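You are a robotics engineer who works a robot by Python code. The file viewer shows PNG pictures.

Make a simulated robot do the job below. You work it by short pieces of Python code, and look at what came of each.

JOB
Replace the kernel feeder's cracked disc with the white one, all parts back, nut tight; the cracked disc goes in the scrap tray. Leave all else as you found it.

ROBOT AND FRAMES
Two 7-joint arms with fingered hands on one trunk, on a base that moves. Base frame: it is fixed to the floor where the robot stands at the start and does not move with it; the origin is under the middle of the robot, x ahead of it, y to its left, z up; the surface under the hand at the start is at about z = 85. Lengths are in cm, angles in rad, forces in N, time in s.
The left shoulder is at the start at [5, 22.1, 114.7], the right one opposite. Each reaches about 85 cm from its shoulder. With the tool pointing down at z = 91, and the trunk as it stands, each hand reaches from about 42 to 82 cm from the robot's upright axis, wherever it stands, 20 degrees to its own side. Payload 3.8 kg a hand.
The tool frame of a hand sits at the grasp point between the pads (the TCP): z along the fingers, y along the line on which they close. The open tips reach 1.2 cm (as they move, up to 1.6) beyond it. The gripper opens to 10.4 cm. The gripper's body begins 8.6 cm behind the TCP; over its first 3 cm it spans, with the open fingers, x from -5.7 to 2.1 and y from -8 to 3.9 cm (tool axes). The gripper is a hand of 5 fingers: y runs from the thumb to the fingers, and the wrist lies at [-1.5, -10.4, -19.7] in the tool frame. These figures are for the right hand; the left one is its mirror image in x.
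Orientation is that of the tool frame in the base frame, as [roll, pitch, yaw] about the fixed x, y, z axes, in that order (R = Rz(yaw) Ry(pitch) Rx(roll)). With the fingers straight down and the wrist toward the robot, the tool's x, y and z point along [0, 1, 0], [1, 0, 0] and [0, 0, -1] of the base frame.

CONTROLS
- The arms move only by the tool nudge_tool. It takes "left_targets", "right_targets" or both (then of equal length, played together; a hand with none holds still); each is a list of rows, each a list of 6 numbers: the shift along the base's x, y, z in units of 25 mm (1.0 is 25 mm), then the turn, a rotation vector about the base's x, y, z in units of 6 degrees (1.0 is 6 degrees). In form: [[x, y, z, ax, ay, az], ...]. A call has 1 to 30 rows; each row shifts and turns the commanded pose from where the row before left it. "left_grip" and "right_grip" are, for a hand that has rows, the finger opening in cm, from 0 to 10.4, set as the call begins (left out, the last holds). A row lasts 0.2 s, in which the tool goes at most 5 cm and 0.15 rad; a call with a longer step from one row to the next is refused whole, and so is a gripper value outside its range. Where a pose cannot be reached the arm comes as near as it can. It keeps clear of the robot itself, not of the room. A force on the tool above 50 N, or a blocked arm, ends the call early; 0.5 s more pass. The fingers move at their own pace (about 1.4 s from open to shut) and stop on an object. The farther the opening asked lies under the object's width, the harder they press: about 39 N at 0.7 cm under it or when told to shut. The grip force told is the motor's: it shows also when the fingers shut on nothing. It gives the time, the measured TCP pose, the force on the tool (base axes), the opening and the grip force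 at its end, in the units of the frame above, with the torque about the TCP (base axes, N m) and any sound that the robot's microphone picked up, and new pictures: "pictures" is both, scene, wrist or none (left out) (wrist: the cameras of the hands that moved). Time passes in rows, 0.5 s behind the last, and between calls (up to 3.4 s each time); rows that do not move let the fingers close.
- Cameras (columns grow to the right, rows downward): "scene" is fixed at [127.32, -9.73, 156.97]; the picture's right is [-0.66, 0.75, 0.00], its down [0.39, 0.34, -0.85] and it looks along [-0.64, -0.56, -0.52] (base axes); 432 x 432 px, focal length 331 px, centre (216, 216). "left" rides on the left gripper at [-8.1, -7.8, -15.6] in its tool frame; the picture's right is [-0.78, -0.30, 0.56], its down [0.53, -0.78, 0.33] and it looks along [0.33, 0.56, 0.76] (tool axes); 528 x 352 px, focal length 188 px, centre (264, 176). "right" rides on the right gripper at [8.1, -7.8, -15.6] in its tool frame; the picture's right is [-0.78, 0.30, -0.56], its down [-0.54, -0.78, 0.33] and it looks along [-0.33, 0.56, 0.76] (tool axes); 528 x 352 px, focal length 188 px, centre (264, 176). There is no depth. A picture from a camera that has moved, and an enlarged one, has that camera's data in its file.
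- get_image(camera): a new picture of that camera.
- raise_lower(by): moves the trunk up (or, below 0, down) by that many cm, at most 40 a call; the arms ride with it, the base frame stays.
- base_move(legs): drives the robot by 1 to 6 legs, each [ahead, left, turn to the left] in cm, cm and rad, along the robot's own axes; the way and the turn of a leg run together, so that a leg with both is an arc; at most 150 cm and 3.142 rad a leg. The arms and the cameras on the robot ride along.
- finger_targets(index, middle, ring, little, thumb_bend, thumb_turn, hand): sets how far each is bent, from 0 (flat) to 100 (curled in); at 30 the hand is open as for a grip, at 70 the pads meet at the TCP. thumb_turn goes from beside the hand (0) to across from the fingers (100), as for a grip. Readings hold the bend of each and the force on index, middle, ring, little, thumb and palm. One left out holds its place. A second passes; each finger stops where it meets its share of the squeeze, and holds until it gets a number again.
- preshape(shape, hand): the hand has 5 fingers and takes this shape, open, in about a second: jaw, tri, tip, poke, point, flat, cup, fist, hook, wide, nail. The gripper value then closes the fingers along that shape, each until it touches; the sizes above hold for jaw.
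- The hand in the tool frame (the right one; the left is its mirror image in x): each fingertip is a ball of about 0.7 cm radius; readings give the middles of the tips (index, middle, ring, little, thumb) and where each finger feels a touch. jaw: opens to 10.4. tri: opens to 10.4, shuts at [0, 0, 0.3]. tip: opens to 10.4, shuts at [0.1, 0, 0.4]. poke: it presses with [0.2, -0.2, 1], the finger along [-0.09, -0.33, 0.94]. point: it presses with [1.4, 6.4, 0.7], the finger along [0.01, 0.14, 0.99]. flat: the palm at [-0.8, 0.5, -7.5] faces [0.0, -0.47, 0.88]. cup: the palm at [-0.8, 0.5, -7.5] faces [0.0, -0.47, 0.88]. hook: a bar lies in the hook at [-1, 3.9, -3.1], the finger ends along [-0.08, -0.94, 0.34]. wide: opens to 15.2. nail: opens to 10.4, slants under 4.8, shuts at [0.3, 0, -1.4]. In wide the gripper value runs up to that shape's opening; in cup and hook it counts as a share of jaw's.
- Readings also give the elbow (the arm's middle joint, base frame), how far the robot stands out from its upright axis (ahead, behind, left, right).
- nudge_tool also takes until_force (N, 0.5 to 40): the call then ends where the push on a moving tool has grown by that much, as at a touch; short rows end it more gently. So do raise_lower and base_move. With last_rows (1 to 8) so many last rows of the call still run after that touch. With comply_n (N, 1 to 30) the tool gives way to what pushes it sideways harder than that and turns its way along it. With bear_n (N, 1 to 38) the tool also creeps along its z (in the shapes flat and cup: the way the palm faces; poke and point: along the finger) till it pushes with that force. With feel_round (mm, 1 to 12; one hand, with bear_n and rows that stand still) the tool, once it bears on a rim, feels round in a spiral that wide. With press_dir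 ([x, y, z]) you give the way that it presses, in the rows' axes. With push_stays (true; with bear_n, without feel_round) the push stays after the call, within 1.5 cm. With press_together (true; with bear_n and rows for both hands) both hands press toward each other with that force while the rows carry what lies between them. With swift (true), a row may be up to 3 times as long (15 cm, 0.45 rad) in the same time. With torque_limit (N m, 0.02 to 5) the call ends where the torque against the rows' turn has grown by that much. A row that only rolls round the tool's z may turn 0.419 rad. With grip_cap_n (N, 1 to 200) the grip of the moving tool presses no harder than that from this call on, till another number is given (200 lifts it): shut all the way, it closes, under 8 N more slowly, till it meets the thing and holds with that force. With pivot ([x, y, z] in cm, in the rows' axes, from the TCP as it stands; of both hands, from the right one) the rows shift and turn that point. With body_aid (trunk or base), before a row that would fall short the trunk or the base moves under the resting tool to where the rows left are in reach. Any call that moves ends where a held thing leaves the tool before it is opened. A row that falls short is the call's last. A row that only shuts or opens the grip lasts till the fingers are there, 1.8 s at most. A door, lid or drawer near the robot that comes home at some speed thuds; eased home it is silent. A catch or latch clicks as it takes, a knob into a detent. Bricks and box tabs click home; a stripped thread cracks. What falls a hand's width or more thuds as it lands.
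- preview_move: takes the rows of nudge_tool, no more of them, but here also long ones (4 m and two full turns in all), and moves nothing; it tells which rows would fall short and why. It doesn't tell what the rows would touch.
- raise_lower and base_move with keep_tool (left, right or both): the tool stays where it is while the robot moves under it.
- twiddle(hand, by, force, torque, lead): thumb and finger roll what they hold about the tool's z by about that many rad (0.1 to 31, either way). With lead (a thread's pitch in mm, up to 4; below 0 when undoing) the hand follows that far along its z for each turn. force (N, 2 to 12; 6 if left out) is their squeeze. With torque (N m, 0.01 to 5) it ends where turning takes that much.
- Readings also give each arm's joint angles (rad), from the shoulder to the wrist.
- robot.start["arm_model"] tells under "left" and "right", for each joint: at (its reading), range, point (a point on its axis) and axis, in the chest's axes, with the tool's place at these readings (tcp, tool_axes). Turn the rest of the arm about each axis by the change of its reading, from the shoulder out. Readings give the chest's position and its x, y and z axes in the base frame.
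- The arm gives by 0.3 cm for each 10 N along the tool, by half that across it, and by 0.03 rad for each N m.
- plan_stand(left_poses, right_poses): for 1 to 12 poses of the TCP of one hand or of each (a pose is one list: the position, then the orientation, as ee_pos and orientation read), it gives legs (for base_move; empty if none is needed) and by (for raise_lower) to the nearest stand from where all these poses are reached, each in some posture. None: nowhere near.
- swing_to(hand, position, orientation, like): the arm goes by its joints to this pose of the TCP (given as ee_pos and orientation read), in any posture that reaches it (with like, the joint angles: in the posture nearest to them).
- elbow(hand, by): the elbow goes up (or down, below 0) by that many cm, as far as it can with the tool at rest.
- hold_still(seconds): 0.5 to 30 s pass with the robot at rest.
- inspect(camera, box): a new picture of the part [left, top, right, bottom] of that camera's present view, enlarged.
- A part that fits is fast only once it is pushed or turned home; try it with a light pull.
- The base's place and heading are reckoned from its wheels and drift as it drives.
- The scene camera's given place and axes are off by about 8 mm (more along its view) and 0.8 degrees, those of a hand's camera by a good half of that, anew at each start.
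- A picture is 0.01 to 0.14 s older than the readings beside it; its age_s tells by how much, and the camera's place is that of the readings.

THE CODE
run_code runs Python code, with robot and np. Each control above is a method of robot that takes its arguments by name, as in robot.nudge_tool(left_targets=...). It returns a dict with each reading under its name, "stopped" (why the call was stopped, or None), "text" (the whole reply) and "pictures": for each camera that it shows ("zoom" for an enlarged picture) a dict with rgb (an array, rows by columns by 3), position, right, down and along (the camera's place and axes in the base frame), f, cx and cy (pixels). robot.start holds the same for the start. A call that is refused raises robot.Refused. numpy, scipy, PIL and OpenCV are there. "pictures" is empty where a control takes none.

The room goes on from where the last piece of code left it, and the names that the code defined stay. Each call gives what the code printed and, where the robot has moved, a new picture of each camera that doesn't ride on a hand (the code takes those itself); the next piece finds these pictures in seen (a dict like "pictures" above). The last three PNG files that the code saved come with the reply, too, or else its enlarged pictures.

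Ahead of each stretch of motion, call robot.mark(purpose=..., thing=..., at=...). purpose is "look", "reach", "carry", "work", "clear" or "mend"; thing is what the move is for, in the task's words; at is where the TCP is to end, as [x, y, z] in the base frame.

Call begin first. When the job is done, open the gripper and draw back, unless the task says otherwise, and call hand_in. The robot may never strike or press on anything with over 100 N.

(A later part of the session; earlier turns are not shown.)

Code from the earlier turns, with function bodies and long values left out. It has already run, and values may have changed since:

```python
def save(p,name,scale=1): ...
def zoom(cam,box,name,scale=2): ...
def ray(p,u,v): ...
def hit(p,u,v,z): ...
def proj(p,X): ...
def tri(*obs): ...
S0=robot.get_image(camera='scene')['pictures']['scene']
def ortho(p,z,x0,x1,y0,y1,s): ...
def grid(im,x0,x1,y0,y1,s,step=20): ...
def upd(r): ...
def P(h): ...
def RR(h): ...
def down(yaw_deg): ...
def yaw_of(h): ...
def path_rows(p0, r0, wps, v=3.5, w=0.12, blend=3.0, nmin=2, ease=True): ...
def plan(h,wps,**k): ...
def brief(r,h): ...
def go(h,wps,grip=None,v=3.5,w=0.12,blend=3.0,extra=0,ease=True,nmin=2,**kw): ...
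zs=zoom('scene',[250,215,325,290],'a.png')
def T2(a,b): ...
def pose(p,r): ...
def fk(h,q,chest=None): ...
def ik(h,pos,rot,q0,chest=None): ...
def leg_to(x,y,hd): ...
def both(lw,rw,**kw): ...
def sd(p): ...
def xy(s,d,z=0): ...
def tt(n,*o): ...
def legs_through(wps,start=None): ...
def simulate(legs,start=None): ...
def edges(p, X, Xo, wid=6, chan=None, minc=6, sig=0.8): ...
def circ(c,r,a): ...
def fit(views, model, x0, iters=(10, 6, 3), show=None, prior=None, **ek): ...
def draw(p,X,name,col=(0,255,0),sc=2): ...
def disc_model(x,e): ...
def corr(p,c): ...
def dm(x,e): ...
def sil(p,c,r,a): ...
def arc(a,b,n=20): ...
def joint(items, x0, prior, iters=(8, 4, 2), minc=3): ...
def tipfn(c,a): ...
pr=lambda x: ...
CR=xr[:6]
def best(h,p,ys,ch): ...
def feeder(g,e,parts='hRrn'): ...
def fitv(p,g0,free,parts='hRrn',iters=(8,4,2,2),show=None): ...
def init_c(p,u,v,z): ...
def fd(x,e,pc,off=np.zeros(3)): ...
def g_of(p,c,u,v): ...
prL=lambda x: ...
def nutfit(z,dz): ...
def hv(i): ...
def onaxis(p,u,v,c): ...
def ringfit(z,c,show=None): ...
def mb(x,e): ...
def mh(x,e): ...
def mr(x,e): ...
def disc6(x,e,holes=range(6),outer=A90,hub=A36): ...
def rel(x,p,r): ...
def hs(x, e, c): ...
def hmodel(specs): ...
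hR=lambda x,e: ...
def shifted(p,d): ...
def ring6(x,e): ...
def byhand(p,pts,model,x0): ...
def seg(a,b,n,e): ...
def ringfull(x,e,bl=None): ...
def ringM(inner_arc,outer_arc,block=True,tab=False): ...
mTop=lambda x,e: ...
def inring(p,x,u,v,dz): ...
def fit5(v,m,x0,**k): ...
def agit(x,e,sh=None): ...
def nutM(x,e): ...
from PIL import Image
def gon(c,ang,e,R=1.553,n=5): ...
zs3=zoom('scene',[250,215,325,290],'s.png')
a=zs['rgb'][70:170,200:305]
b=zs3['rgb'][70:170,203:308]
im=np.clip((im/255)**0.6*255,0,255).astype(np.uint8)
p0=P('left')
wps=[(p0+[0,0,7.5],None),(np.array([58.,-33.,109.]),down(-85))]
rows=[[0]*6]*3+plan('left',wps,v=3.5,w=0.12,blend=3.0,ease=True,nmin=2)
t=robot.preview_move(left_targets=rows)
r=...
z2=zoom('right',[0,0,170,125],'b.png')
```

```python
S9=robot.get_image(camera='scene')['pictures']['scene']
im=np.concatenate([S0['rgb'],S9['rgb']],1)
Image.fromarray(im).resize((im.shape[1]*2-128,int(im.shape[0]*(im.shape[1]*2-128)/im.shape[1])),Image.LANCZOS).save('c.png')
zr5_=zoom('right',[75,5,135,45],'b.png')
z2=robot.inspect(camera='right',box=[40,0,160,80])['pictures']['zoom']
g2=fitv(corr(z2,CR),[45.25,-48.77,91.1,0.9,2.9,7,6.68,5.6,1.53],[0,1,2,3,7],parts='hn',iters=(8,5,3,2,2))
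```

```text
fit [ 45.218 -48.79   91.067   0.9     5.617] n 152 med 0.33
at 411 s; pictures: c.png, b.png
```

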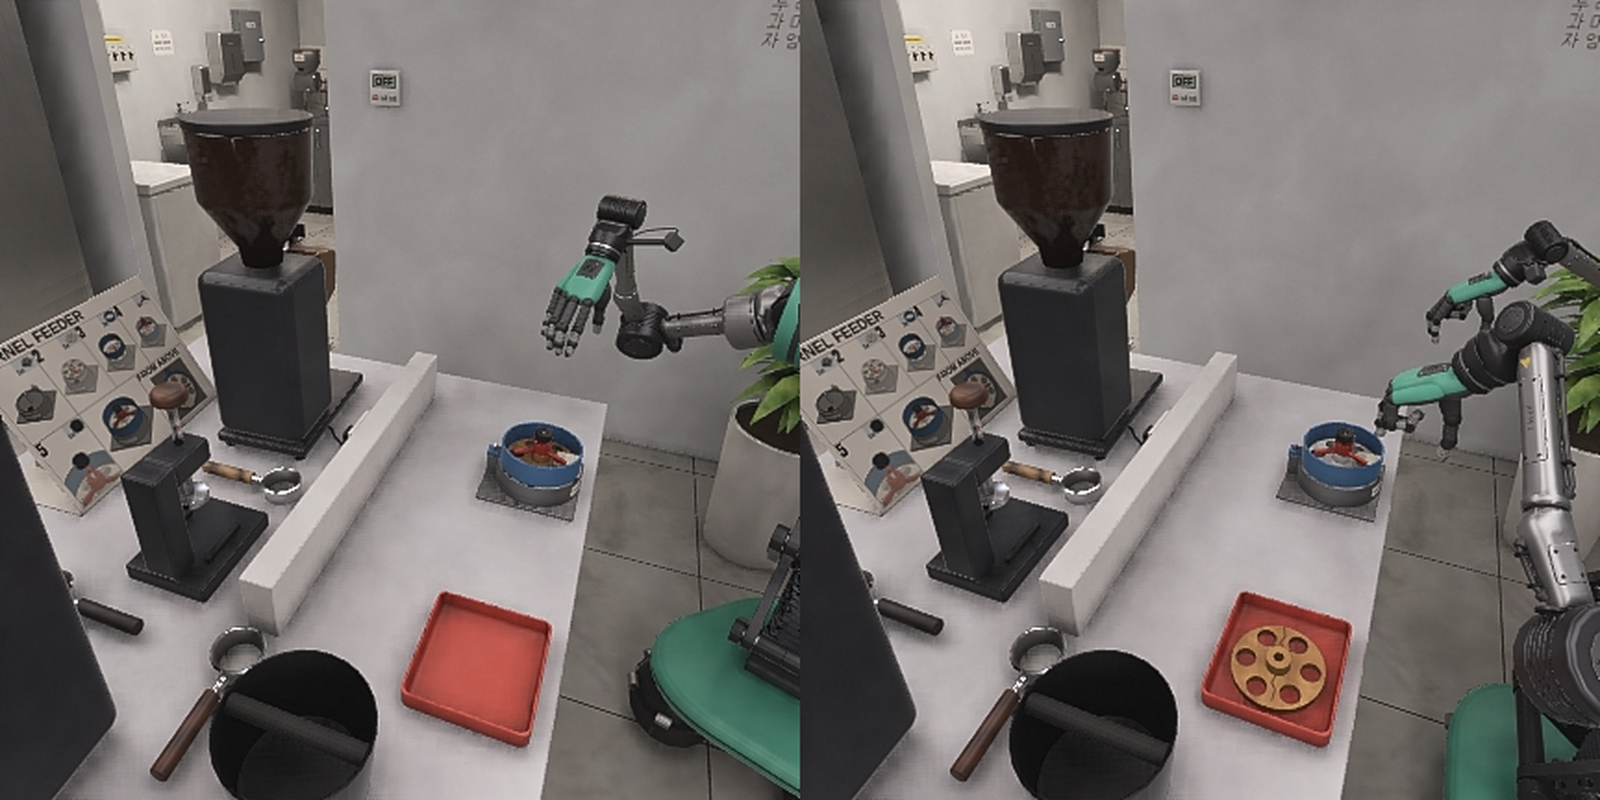

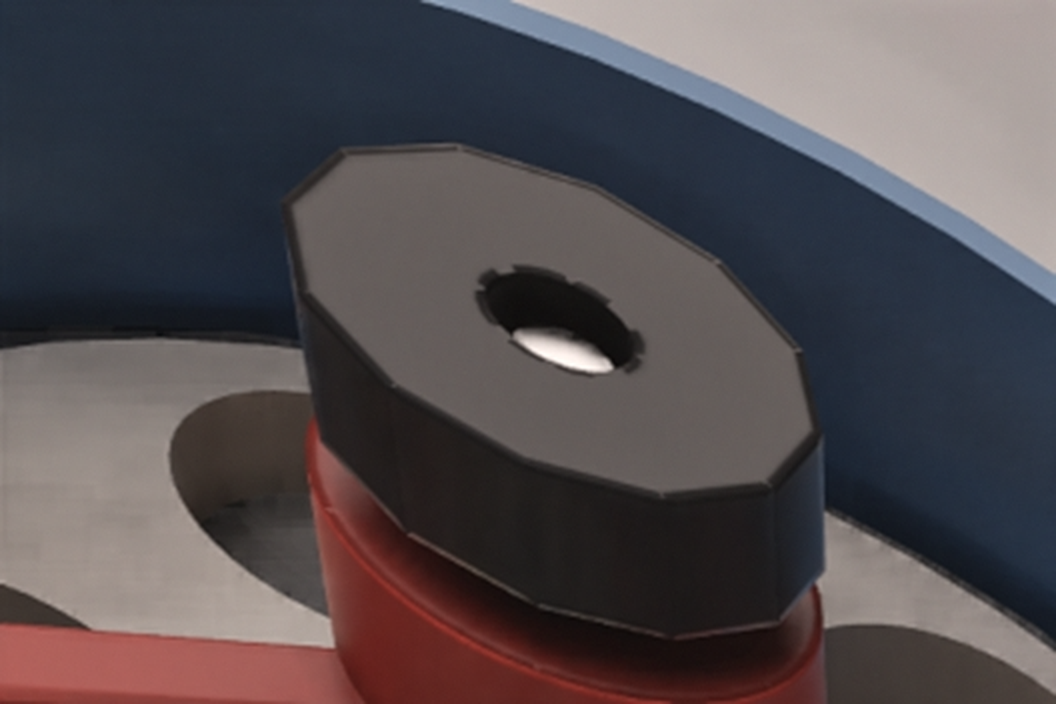

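Request:
hand_in()

```text
Handed in.
```

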